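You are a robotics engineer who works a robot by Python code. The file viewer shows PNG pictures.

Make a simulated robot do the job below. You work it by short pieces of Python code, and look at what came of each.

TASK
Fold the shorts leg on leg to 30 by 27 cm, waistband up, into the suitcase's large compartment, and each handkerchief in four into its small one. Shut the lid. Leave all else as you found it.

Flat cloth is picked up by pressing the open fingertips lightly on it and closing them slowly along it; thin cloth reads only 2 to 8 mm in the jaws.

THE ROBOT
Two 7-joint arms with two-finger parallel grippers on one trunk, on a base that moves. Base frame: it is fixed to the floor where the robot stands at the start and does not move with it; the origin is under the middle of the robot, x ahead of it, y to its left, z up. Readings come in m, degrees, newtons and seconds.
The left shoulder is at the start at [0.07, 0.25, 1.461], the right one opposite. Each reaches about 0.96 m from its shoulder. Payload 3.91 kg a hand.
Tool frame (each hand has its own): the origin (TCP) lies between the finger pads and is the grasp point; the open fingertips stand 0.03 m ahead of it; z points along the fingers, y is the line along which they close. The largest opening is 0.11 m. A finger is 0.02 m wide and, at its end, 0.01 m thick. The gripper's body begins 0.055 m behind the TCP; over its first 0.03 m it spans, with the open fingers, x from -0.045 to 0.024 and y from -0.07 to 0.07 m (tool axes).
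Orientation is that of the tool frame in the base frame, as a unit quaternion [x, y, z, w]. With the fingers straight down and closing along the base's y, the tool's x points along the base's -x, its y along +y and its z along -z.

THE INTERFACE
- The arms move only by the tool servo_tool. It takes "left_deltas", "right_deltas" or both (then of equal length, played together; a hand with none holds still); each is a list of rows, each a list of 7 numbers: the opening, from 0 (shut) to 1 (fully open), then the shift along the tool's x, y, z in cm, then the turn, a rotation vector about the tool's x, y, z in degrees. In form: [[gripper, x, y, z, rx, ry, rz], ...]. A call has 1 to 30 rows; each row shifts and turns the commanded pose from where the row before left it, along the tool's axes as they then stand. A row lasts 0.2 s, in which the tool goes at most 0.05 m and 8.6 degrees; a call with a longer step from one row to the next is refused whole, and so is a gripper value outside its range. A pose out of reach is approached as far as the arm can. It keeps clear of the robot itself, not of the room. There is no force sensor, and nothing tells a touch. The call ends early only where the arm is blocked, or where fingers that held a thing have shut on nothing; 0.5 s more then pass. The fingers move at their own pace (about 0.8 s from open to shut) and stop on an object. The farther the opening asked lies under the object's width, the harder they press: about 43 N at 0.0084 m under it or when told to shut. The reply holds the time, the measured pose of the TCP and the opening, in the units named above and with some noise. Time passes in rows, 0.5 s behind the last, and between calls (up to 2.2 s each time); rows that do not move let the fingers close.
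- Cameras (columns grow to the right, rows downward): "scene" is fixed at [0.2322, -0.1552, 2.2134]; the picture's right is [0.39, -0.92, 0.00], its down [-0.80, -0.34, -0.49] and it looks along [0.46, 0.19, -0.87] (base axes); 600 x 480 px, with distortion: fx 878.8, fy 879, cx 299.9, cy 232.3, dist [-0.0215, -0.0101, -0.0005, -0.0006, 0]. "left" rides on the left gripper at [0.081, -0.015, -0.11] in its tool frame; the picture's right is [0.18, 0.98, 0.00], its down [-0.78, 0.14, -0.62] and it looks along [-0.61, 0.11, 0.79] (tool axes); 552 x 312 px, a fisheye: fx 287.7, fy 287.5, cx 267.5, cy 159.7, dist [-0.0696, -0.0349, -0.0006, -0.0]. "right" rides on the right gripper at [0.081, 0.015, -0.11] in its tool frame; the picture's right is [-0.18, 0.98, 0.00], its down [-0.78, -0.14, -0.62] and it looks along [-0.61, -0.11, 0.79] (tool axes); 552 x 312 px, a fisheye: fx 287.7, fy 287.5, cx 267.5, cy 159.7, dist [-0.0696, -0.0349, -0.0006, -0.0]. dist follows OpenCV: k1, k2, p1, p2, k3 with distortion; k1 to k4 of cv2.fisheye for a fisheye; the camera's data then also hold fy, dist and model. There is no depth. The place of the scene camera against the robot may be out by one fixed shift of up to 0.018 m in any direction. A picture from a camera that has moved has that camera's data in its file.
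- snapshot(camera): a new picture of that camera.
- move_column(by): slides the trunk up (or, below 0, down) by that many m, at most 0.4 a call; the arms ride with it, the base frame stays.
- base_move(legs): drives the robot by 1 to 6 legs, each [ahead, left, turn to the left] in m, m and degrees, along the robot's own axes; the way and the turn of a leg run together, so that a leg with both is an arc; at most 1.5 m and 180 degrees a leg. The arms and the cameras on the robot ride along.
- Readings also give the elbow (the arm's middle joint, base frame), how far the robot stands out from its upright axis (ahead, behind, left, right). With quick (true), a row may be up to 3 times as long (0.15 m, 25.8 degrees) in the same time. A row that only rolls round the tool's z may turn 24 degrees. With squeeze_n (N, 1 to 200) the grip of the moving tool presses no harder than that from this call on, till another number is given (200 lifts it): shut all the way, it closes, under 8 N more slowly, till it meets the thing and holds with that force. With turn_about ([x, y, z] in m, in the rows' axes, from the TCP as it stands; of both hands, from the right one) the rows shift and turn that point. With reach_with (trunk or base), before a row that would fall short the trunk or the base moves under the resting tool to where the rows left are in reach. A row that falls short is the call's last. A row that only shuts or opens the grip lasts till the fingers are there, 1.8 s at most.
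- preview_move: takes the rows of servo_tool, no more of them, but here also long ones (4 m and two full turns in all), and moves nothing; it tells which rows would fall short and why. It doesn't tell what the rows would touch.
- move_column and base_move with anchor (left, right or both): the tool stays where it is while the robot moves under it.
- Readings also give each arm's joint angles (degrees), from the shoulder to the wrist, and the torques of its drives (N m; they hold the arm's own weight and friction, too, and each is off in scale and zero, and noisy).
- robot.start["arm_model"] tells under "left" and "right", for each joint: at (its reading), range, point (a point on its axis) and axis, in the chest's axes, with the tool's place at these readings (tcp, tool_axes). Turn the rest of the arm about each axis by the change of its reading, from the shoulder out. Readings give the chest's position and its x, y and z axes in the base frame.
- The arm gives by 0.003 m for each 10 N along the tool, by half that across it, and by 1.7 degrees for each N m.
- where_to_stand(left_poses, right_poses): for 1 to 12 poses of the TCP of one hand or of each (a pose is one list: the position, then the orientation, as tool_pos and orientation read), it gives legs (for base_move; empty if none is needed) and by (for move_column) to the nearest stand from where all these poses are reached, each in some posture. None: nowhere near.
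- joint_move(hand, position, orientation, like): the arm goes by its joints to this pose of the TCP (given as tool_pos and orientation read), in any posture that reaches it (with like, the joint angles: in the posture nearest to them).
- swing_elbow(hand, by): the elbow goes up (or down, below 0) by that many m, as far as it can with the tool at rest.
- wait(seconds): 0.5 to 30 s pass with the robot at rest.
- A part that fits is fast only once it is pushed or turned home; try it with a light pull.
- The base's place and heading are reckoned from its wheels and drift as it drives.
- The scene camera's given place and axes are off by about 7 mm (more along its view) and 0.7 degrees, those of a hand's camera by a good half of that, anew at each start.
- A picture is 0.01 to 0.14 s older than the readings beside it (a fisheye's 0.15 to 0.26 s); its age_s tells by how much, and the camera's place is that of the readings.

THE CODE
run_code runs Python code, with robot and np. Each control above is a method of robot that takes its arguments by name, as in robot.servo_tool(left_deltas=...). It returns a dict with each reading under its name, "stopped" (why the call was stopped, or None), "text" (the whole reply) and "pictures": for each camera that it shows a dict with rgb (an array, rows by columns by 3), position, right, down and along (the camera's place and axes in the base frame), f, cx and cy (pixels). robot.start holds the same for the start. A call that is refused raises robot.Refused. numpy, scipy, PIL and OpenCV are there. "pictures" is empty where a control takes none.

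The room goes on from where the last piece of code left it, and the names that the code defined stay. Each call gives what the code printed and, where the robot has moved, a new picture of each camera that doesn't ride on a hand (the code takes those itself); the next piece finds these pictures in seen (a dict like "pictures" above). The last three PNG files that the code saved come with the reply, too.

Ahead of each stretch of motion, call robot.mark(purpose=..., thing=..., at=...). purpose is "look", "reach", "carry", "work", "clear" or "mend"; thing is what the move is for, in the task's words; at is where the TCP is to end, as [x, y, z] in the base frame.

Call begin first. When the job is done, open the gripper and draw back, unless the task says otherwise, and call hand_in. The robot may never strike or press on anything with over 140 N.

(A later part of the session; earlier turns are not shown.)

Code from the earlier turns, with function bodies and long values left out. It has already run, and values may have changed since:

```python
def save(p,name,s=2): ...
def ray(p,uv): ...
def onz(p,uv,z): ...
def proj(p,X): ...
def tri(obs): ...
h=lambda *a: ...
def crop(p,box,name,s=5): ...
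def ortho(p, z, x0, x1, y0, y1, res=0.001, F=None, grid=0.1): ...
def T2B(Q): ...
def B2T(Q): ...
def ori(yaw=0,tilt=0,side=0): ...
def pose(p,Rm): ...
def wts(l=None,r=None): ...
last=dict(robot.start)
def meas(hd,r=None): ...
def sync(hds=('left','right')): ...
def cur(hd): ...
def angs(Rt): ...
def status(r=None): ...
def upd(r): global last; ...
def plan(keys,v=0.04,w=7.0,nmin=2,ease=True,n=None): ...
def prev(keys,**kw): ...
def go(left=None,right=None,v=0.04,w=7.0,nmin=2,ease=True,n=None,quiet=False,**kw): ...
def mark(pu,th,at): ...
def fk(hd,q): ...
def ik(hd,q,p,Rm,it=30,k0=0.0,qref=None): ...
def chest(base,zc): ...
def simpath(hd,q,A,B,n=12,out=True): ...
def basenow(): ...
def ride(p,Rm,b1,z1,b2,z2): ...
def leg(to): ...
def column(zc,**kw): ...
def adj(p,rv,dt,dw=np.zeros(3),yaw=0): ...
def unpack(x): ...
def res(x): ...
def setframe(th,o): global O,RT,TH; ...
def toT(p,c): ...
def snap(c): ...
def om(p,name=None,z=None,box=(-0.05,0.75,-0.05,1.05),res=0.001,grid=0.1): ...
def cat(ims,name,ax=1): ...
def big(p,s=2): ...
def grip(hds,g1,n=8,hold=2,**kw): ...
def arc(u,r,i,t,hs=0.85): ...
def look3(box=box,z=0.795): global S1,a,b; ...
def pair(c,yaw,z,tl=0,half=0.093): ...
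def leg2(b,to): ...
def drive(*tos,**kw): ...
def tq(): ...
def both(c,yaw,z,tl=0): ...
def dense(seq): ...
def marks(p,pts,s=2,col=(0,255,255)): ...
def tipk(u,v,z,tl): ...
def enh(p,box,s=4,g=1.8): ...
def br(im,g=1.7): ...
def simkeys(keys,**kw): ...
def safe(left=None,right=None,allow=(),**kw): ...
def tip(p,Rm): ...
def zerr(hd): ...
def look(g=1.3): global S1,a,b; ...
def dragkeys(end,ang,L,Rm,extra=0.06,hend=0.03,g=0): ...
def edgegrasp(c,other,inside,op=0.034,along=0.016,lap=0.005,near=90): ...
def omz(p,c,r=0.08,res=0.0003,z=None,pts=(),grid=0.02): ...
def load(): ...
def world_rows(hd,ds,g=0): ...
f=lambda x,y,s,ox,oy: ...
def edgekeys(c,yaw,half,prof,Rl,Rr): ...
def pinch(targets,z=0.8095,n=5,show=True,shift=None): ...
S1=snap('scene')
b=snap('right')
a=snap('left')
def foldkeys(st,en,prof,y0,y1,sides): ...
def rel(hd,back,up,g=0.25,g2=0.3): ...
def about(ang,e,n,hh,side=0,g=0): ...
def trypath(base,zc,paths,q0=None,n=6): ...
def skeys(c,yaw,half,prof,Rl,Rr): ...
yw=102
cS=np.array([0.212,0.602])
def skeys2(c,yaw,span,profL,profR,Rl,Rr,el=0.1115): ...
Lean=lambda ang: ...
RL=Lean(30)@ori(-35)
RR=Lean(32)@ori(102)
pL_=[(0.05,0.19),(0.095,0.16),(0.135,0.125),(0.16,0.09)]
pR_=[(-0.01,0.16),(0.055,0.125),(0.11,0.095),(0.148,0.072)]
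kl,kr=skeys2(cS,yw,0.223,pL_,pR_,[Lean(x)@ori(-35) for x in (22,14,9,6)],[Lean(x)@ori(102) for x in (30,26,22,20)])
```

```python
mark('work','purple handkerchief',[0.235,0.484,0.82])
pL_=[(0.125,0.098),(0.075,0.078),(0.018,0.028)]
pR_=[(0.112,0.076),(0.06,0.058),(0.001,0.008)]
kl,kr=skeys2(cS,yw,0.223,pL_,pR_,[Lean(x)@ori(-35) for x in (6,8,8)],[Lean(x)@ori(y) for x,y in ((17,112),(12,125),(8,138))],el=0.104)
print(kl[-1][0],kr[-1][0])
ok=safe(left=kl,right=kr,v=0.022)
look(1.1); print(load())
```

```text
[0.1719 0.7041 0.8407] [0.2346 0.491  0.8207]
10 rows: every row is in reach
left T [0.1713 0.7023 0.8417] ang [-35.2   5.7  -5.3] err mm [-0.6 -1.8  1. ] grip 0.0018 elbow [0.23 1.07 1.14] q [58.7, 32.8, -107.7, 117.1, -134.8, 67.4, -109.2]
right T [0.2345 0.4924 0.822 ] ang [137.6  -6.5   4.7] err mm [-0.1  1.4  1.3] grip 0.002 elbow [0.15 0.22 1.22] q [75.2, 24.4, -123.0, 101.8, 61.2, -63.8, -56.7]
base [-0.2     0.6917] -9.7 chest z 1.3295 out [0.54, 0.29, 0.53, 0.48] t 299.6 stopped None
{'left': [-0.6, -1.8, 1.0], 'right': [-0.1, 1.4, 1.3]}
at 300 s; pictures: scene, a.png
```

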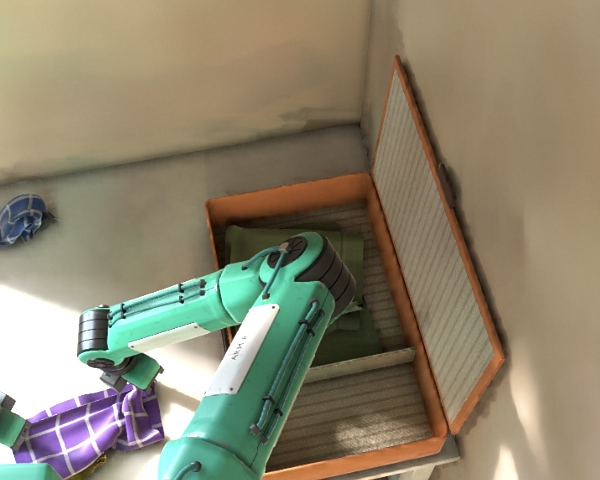

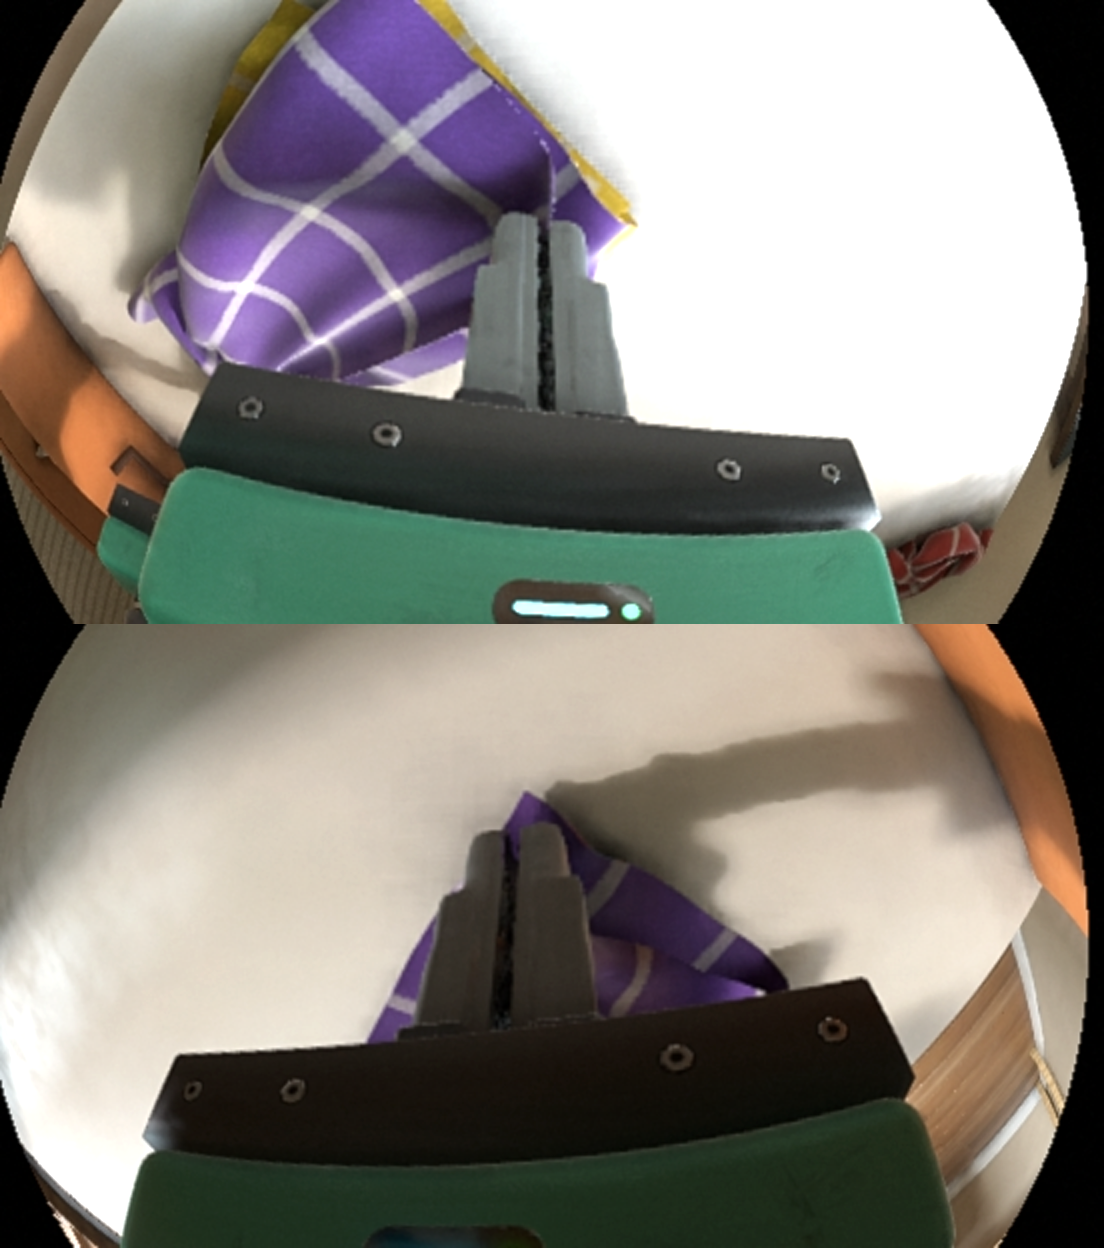

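```python
mark('clear','purple handkerchief',[0.2,0.47,0.90])
pl,Rl,_=cur('left'); pr,Rr,_=cur('right')
kl=[(pl+[0,0,0.002],Rl,0.2),(pl+[0,0,0.015],Rl,0.25),(pl+[0.0,0.01,0.05],Rl,0.3),(np.array([0.16,0.74,0.94]),ori(-35),0.3)]
kr=[(pr+[0.002,-0.003,0],Rr,0.0),(pr+[0.006,-0.009,0.0],Rr,0.25),(pr+[0.008,-0.012,0.035],Rr,0.3),(np.array([0.205,0.48,0.90]),ori(102,0),0.5)]
ok=safe(left=kl,right=kr,v=0.025)
look(1.1)
cat([om(a,None,box=(0.02,0.30,0.44,0.78),res=0.0004,grid=0.02,z=0.795),om(b,None,box=(0.02,0.30,0.44,0.78),res=0.0004,grid=0.02,z=0.787)],'b.png')
```

```text
10 rows: every row is in reach
left T [0.1599 0.7394 0.9407] ang [-34.6   0.1  -0. ] err mm [-0.1 -0.6  0.7] grip 0.0343 elbow [0.25 1.09 1.2 ] q [67.9, 36.4, -104.8, 129.6, -122.3, 81.0, -106.5]
right T [0.2052 0.4796 0.9   ] ang [102.   -0.1  -0.3] err mm [ 0.2 -0.4 -0. ] grip 0.0545 elbow [0.11 0.16 1.25] q [76.9, 36.5, -114.6, 115.3, 64.2, -66.5, -25.1]
base [-0.2     0.6917] -9.7 chest z 1.3304 out [0.5, 0.29, 0.55, 0.55] t 301.9 stopped None
at 302 s; pictures: scene, a.png, b.png
```

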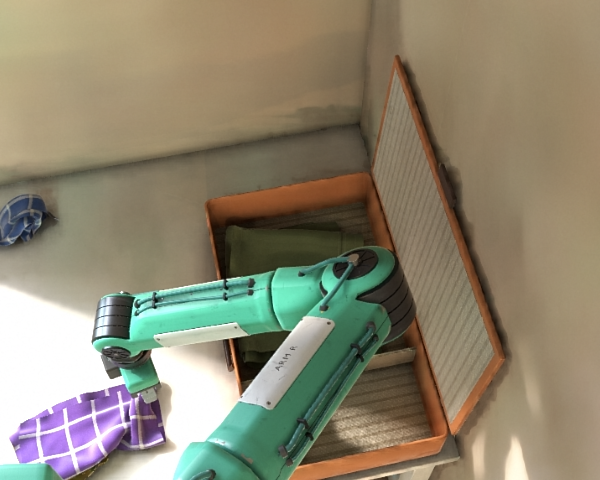

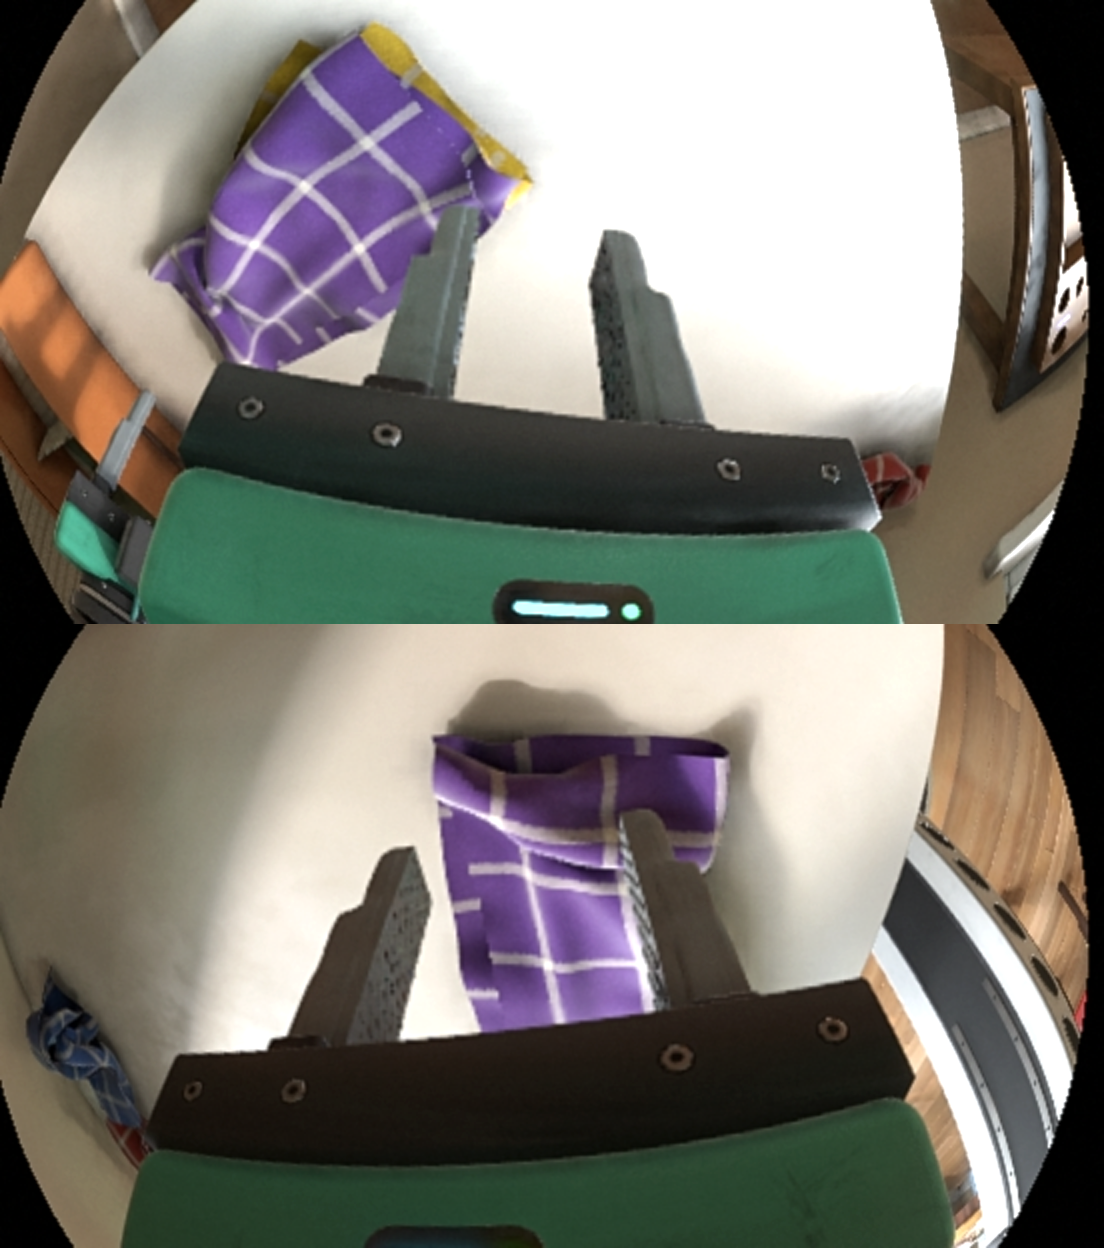

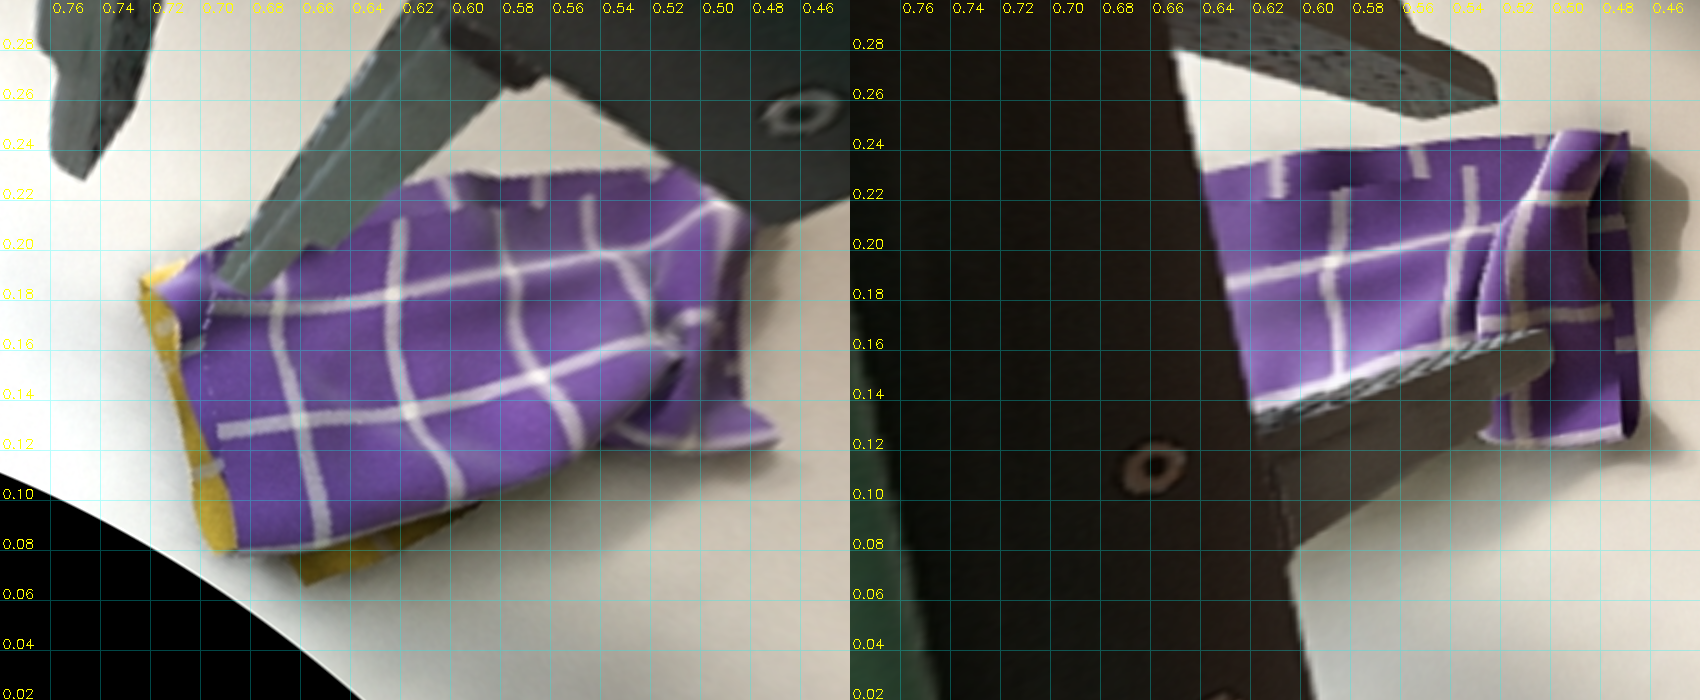

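```python
Rr=ori(3,0,1.5); pR=np.array([0.184,0.4835])
mark('reach','purple handkerchief',[pR[0],pR[1],0.81])
ok=safe(right=[(tip([pR[0],pR[1]-0.002,0.812],Rr),Rr,0.37),(tip([pR[0],pR[1],0.7785],Rr),Rr,0.37)],v=0.025,w=8.4)
print('give',zerr('right')); pre=snap('right')
cat([enh(pre,(140,0,400,200),4,1.2)],'c.png')
```

```text
15 rows: every row is in reach
left T [0.1594 0.7395 0.9406] ang [-34.6   0.1  -0. ] err mm [-0.6 -0.5  0.6] grip 0.0343 elbow [0.25 1.09 1.2 ] q [67.9, 36.4, -104.8, 129.6, -122.2, 80.9, -106.6]
right T [0.1857 0.4821 0.8123] ang [3.  0.4 1.7] err mm [ 1.7 -0.6  3.8] grip 0.0395 elbow [0.05 0.16 1.14] q [55.7, 38.0, -101.7, 108.1, 52.0, -68.1, 67.1]
base [-0.2     0.6917] -9.7 chest z 1.3302 out [0.46, 0.29, 0.55, 0.56] t 305.4 stopped None
give 0.0038102802507333777
at 305 s; pictures: scene, c.png
```

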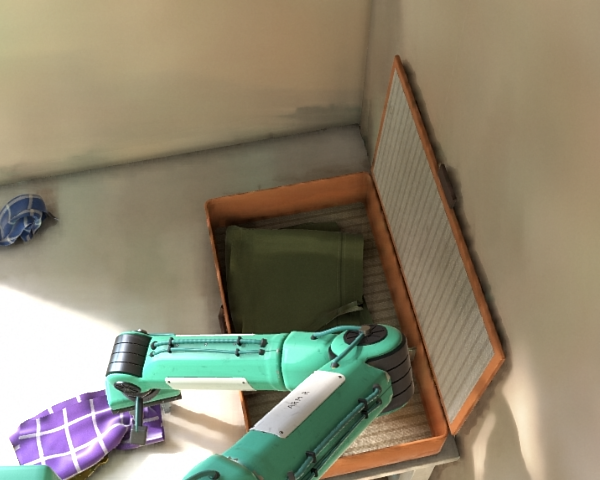

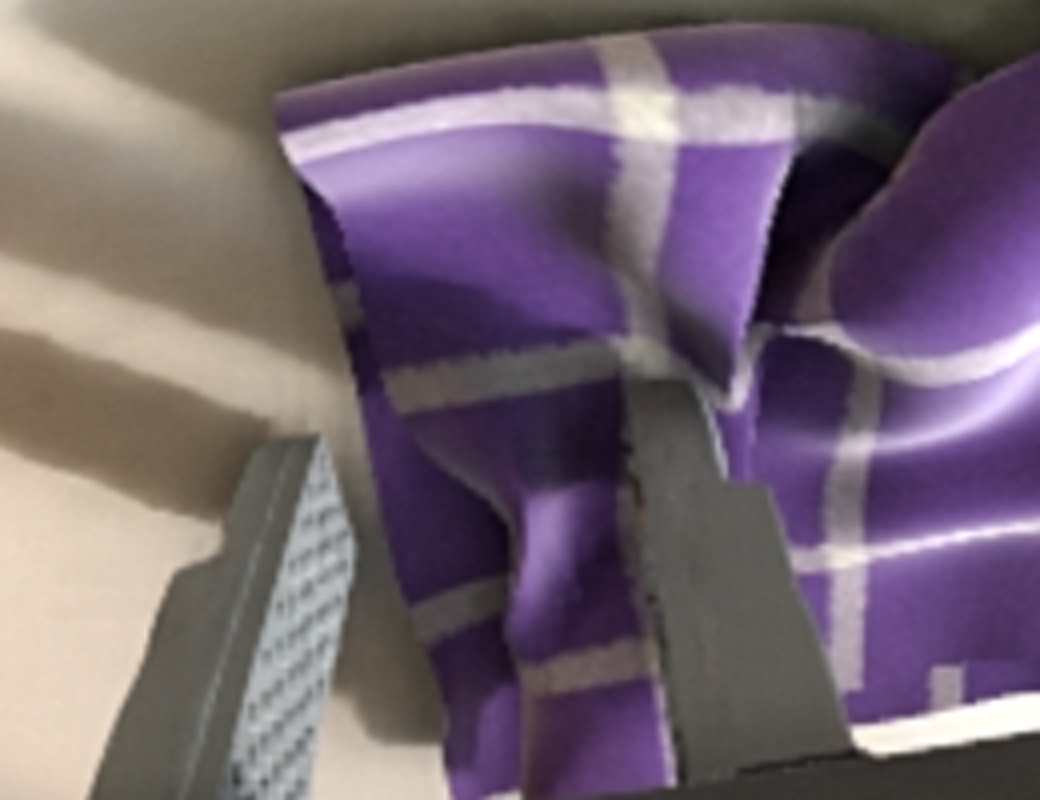

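```python
go(right=[(cur('right')[0]+[-0.001,0.015,0],None,0.0)],n=6,ease=False,quiet=True)
post=snap('right'); print(last['right_grip_width'],zerr('right'))
cat([enh(post,(140,0,400,200),4,1.2)],'c.png')
```

```text
0.007 0.004310280250733323
at 307 s; pictures: scene, c.png
```

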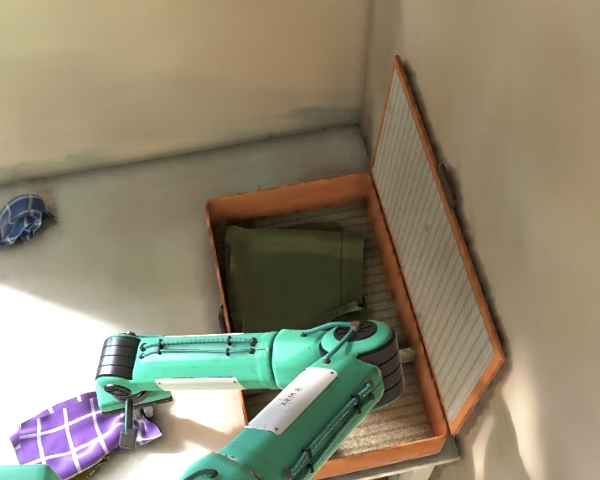

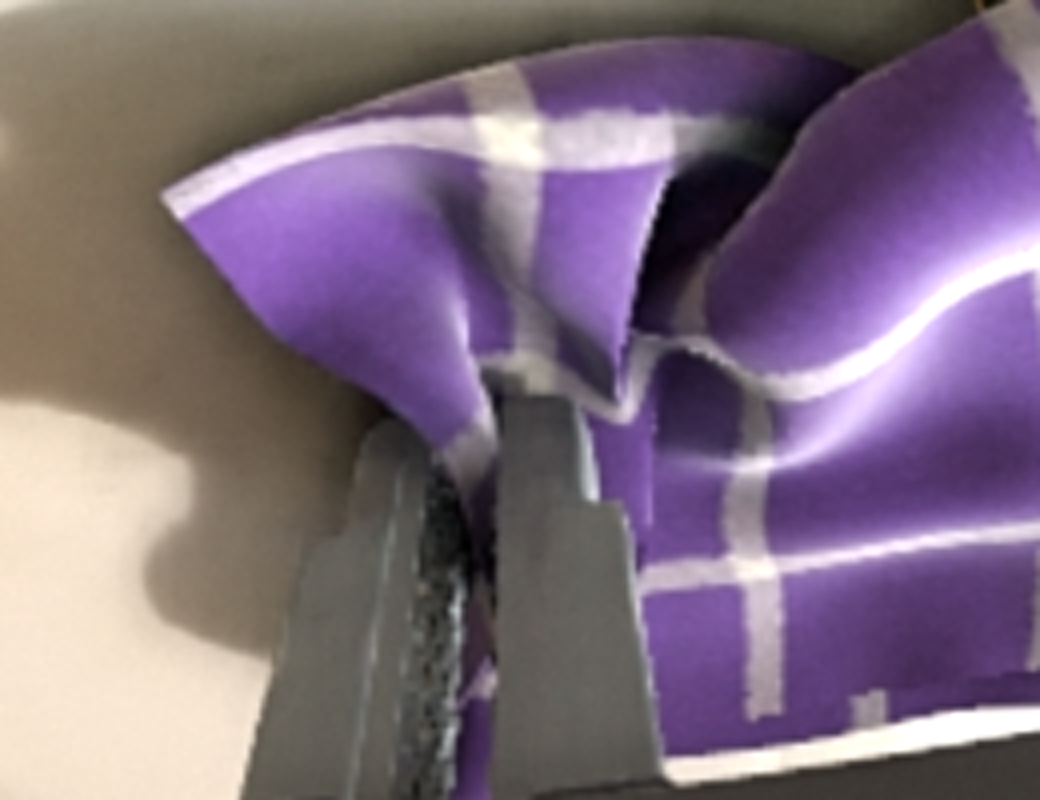

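```python
mark('work','purple handkerchief',[0.14,0.675,0.85])
Rr=ori(5,0,0)
ok=safe(right=[(tip([0.182,0.502,0.805],Rr),Rr,0),(tip([0.18,0.515,0.835],Rr),Rr,0)],v=0.018)
look(1.1)
cat([enh(b,(140,0,400,200),4,1.2),enh(S1,(70,370,190,470),7,1.0)],'c.png')
```

```text
5 rows: every row is in reach
left T [0.1593 0.7398 0.9414] ang [-34.6   0.1  -0.1] err mm [-0.7 -0.2  1.4] grip 0.0343 elbow [0.25 1.09 1.2 ] q [67.8, 36.4, -104.9, 129.6, -122.3, 81.0, -106.5]
right T [0.1811 0.5151 0.8644] ang [4.7 0.  0.1] err mm [ 1.1  0.1 -0.6] grip 0.0025 elbow [0.07 0.17 1.16] q [59.2, 35.0, -100.5, 113.9, 54.3, -76.2, 71.2]
base [-0.2001  0.6917] -9.7 chest z 1.3314 out [0.46, 0.29, 0.55, 0.54] t 308.4 stopped None
at 309 s; pictures: scene, a.png, c.png
```

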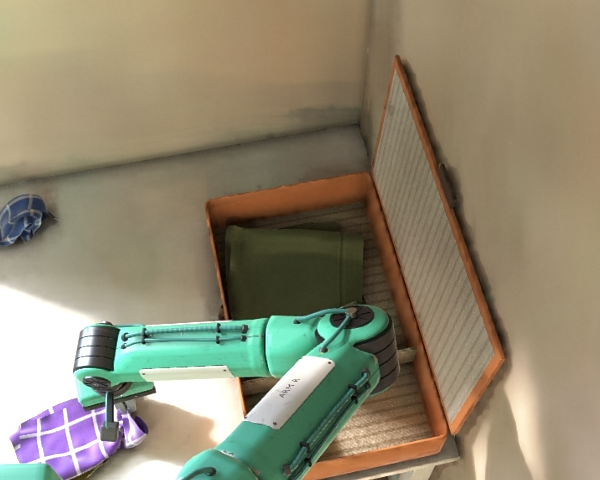

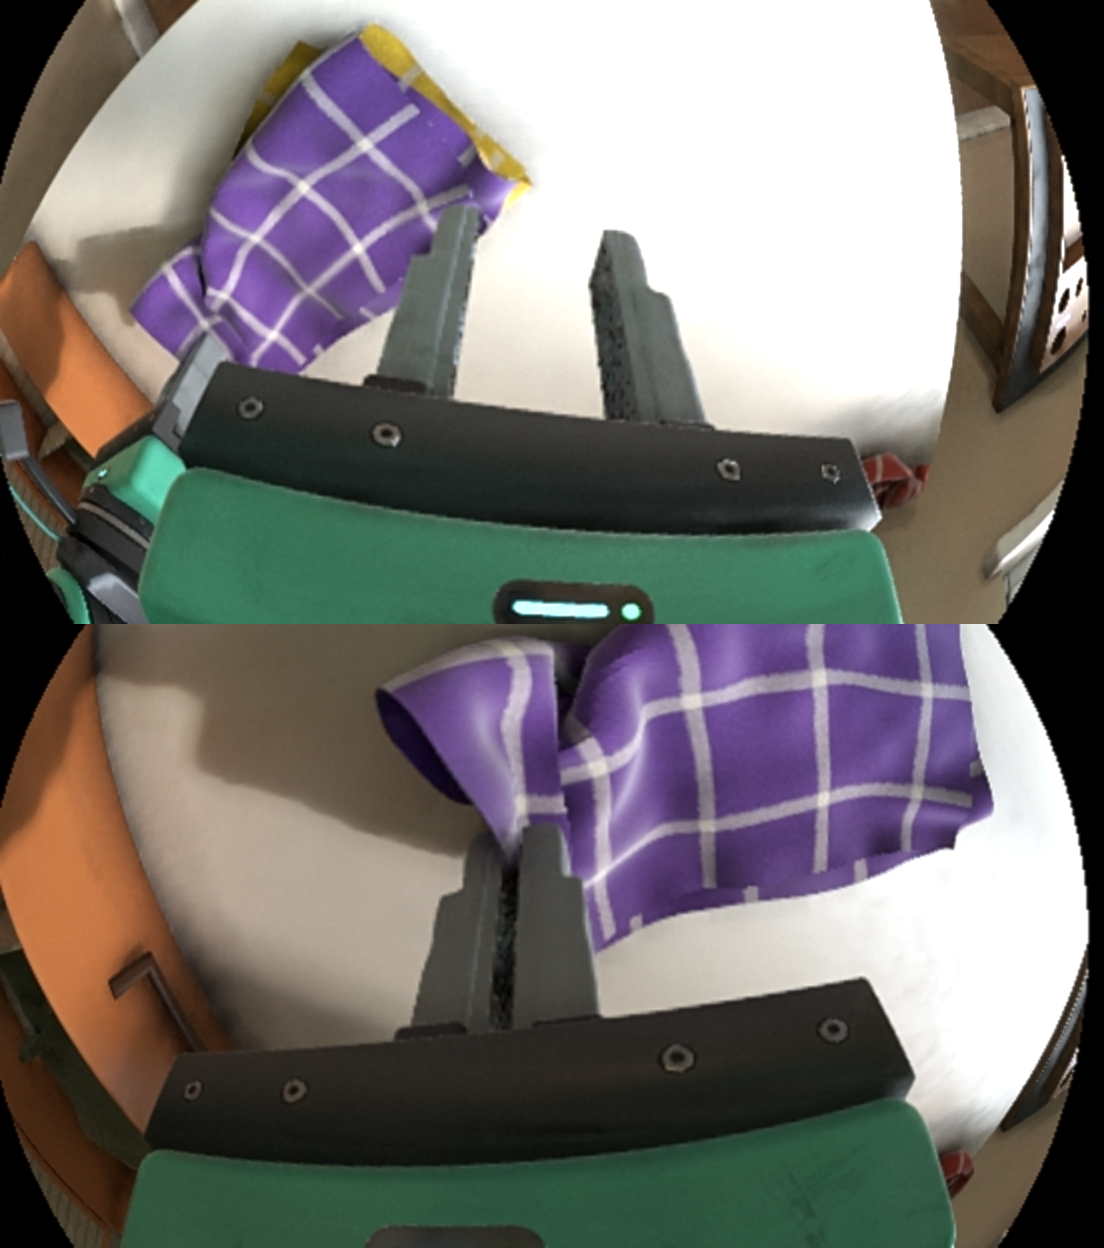

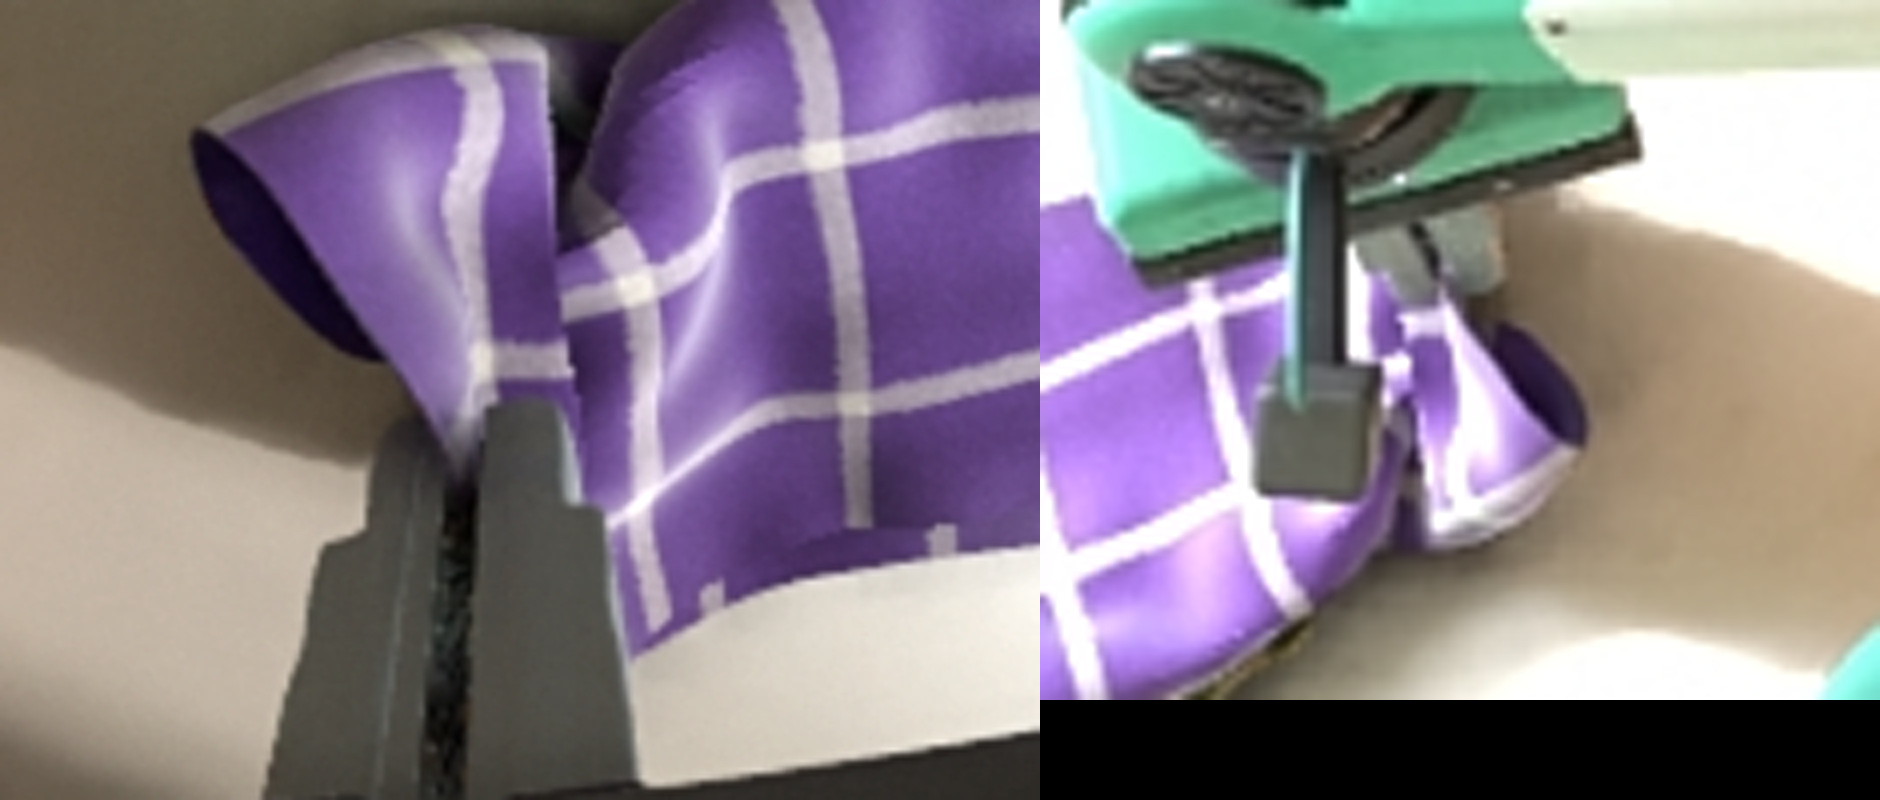

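```python
ks=[(0.174,0.545,0.086,6,-3),(0.162,0.597,0.108,9,-8),(0.15,0.645,0.09,12,-15),(0.143,0.672,0.056,14,-20)]
kr=[(tip([u,v,0.783+hh],ori(y,0,s)),ori(y,0,s),0) for u,v,hh,y,s in ks]
kl=[(np.array([0.19,0.80,0.95]),ori(-35),0.3),(np.array([0.22,0.86,0.96]),ori(-35),0.3),(np.array([0.25,0.91,0.96]),ori(-35),0.3),(np.array([0.27,0.94,0.96]),ori(-35),0.3)]
ok=safe(left=kl,right=kr,v=0.022)
look(1.1)
cat([enh(b,(60,0,420,200),3,1.1),enh(S1,(0,380,140,480),6,1.0)],'c.png')
```

```text
13 rows: every row is in reach
left T [0.2686 0.9411 0.962 ] ang [-34.6   0.    0.2] err mm [-1.4  1.1  2. ] grip 0.0343 elbow [0.13 1.26 1.28] q [74.8, 68.7, -103.8, 124.5, -111.7, 70.7, -144.4]
right T [0.1421 0.6821 0.8664] ang [ 13.8   0.3 -20. ] err mm [ 1.6  0.1 -0.8] grip 0.0025 elbow [0.16 0.38 1.12] q [59.0, 1.6, -108.4, 102.3, 53.1, -100.2, 85.2]
base [-0.2     0.6917] -9.7 chest z 1.3308 out [0.5, 0.29, 0.69, 0.32] t 311.5 stopped None
at 312 s; pictures: scene, a.png, c.png
```

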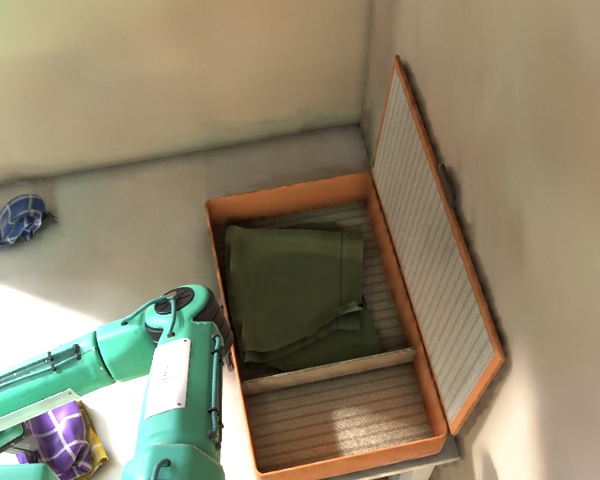

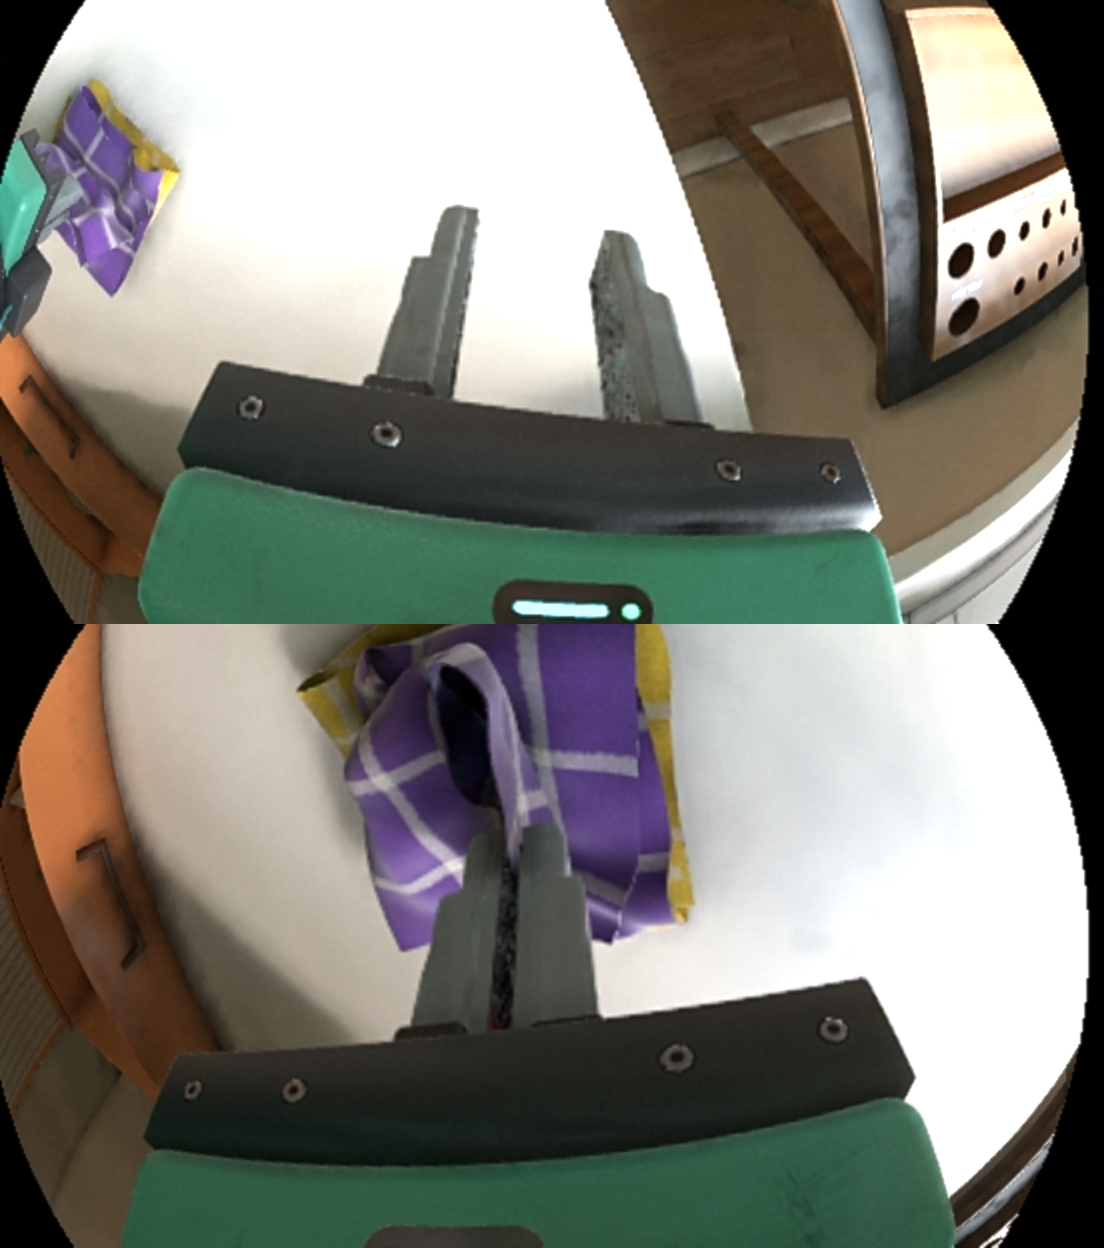

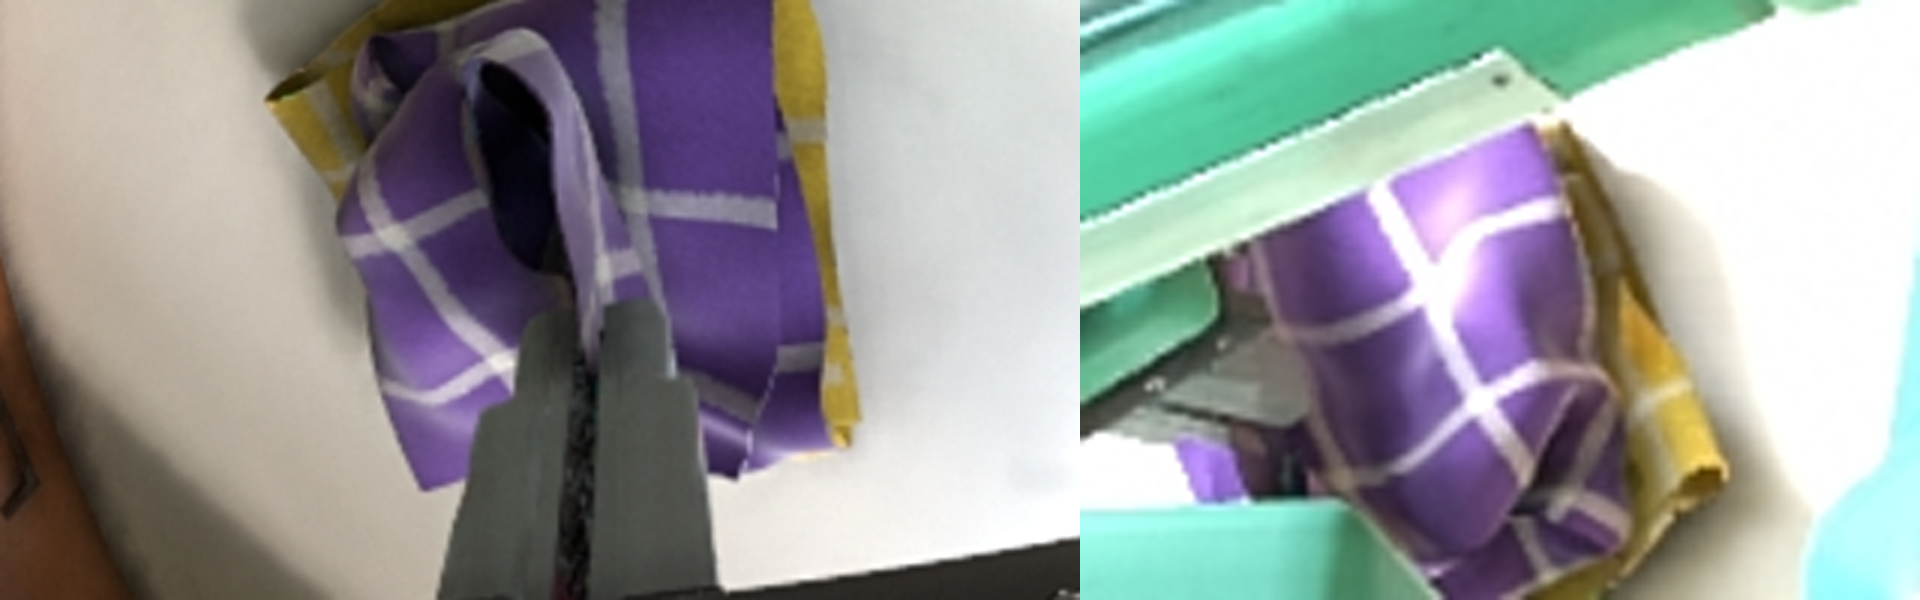

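```python
Rr=ori(14,0,-25)
ok=safe(right=[(tip([0.14,0.679,0.783+0.032],Rr),Rr,0)],v=0.015)
mark('clear','purple handkerchief',[0.14,0.62,0.92])
pr=cur('right')[0]
ok=safe(right=[(pr+[-0.002,0.008,0.004],Rr,0.2),(pr+[-0.004,0.025,0.03],Rr,0.28),(np.array([0.13,0.67,0.915]),ori(14,0,-10),0.5),(np.array([0.135,0.615,0.925]),ori(14),0.75)],v=0.025)
look(1.1)
cat([om(b,None,box=(0.02,0.28,0.52,0.78),res=0.00035,grid=0.02,z=0.80),enh(S1,(0,380,140,480),6,1.0)],'c.png')
```

```text
4 rows: every row is in reach
left T [0.2684 0.941  0.9619] ang [-34.6   0.    0.2] err mm [-1.6  1.   1.9] grip 0.0343 elbow [0.13 1.26 1.28] q [74.7, 68.6, -103.9, 124.5, -111.8, 70.7, -144.3]
right T [0.1381 0.6922 0.841 ] ang [ 13.7   0.5 -25. ] err mm [ 1.2  0.9 -1.2] grip 0.0025 elbow [0.16 0.41 1.11] q [57.3, -2.7, -111.7, 96.3, 52.1, -101.7, 86.1]
base [-0.2     0.6917] -9.7 chest z 1.3313 out [0.49, 0.29, 0.69, 0.31] t 312.7 stopped None
8 rows: every row is in reach
left T [0.2685 0.9412 0.9617] ang [-34.6   0.    0.2] err mm [-1.5  1.2  1.7] grip 0.0343 elbow [0.13 1.26 1.29] q [76.2, 68.6, -105.5, 124.5, -111.5, 70.1, -144.2]
right T [0.1366 0.6154 0.9239] ang [14.   0.1 -0.2] err mm [ 1.6  0.4 -1.1] grip 0.0825 elbow [0.14 0.25 1.16] q [64.5, 21.6, -102.9, 120.7, 57.7, -84.3, 79.8]
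base [-0.2001  0.6917] -9.7 chest z 1.3305 out [0.49, 0.29, 0.69, 0.45] t 314.9 stopped None
at 315 s; pictures: scene, a.png, c.png
```

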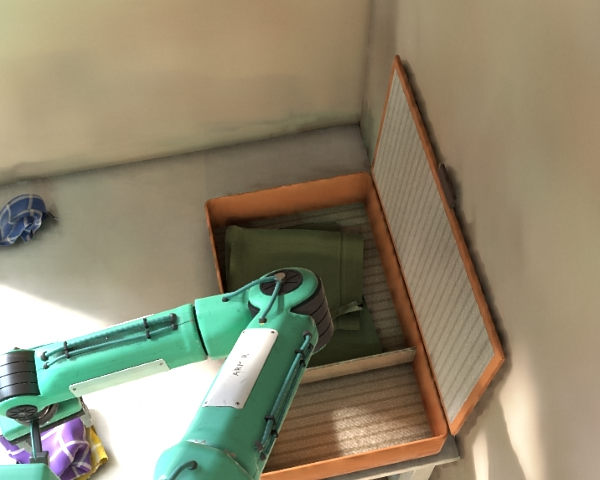

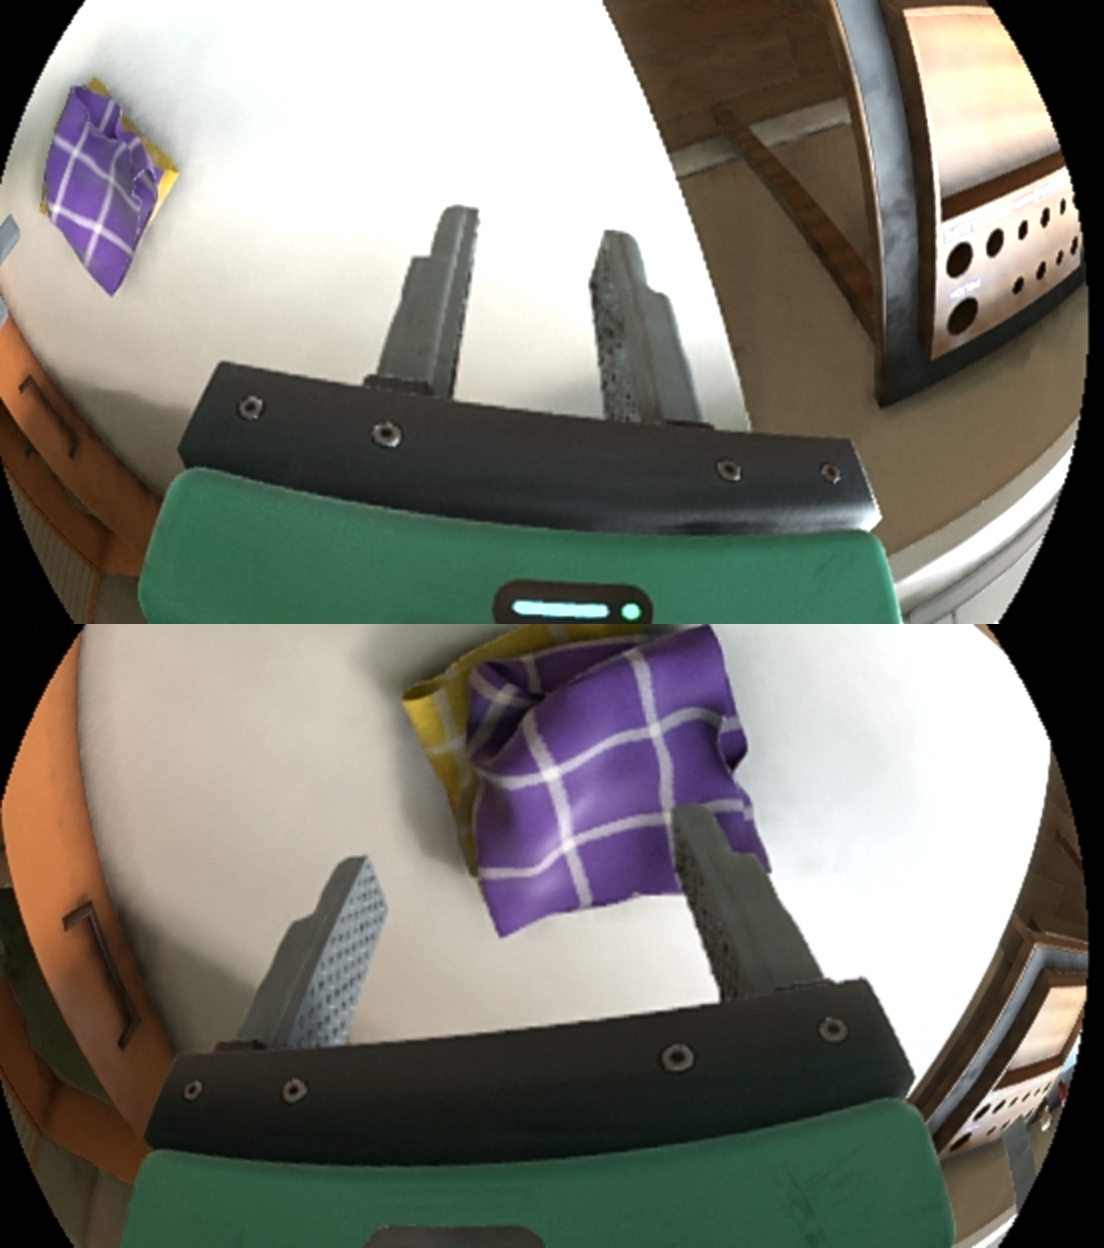

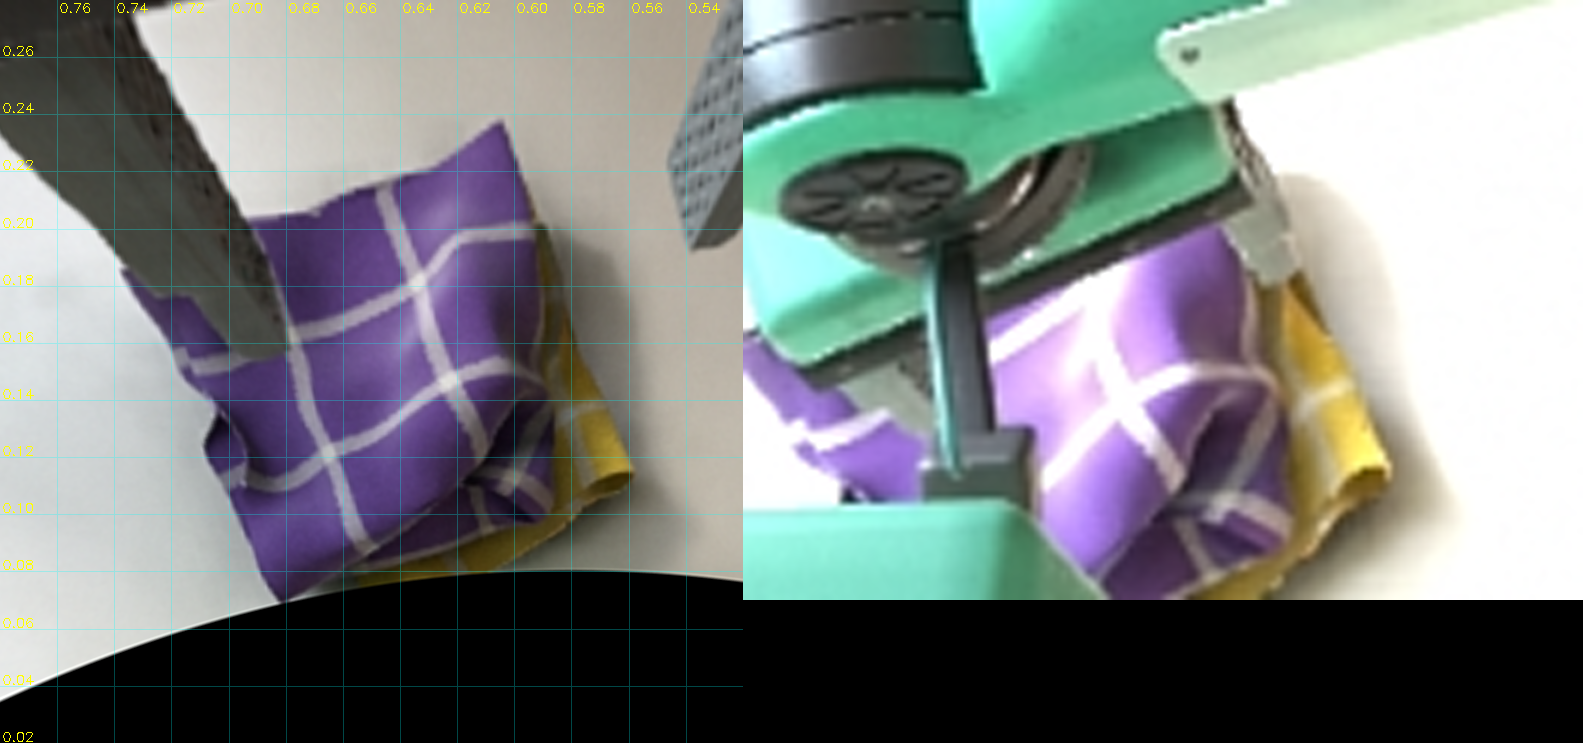

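```python
def strad(pin,yaw,g,s,zin):
    """pose with the inner (left, +y) fingertip at pin, height zin; opening g (m), side tilt s"""
    Rm=ori(yaw,0,s); t=np.array([pin[0],pin[1],zin])-Rm[:,1]*g/2
    return (tip(t,Rm),Rm,g/0.11)
yS=17; nS=np.array([-np.sin(np.radians(yS)),np.cos(np.radians(yS))]); pin=np.array([0.168,0.577])+0.056*nS
print(ori(yS,0,6)[:,1],pin)
mark('reach','yellow and purple handkerchiefs',[0.16,0.603,0.815])
ok=safe(right=[strad(pin,yS,0.062,6,0.835),strad(pin,yS,0.062,6,0.7865)],v=0.02)
print('give',zerr('right')); pre=snap('right'); a=snap('left')
cat([enh(pre,(100,0,440,220),4,1.2),enh(a,(0,20,110,165),5,1.0)],'c.png')
```

```text
[-0.2908  0.9511  0.1045] [0.1516 0.6306]
8 rows: every row is in reach
left T [0.2683 0.941  0.9615] ang [-34.6   0.    0.2] err mm [-1.7  1.   1.5] grip 0.0343 elbow [0.13 1.26 1.29] q [76.3, 68.6, -105.5, 124.5, -111.5, 70.2, -144.3]
right T [0.1628 0.5986 0.8152] ang [17.   0.2  5.4] err mm [1.2 0.5 2.1] grip 0.0615 elbow [0.11 0.23 1.12] q [57.3, 24.4, -106.3, 106.9, 53.0, -68.2, 65.4]
base [-0.2     0.6917] -9.7 chest z 1.3296 out [0.47, 0.29, 0.69, 0.47] t 317.1 stopped None
give 0.002104725500249094
at 317 s; pictures: scene, c.png
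```

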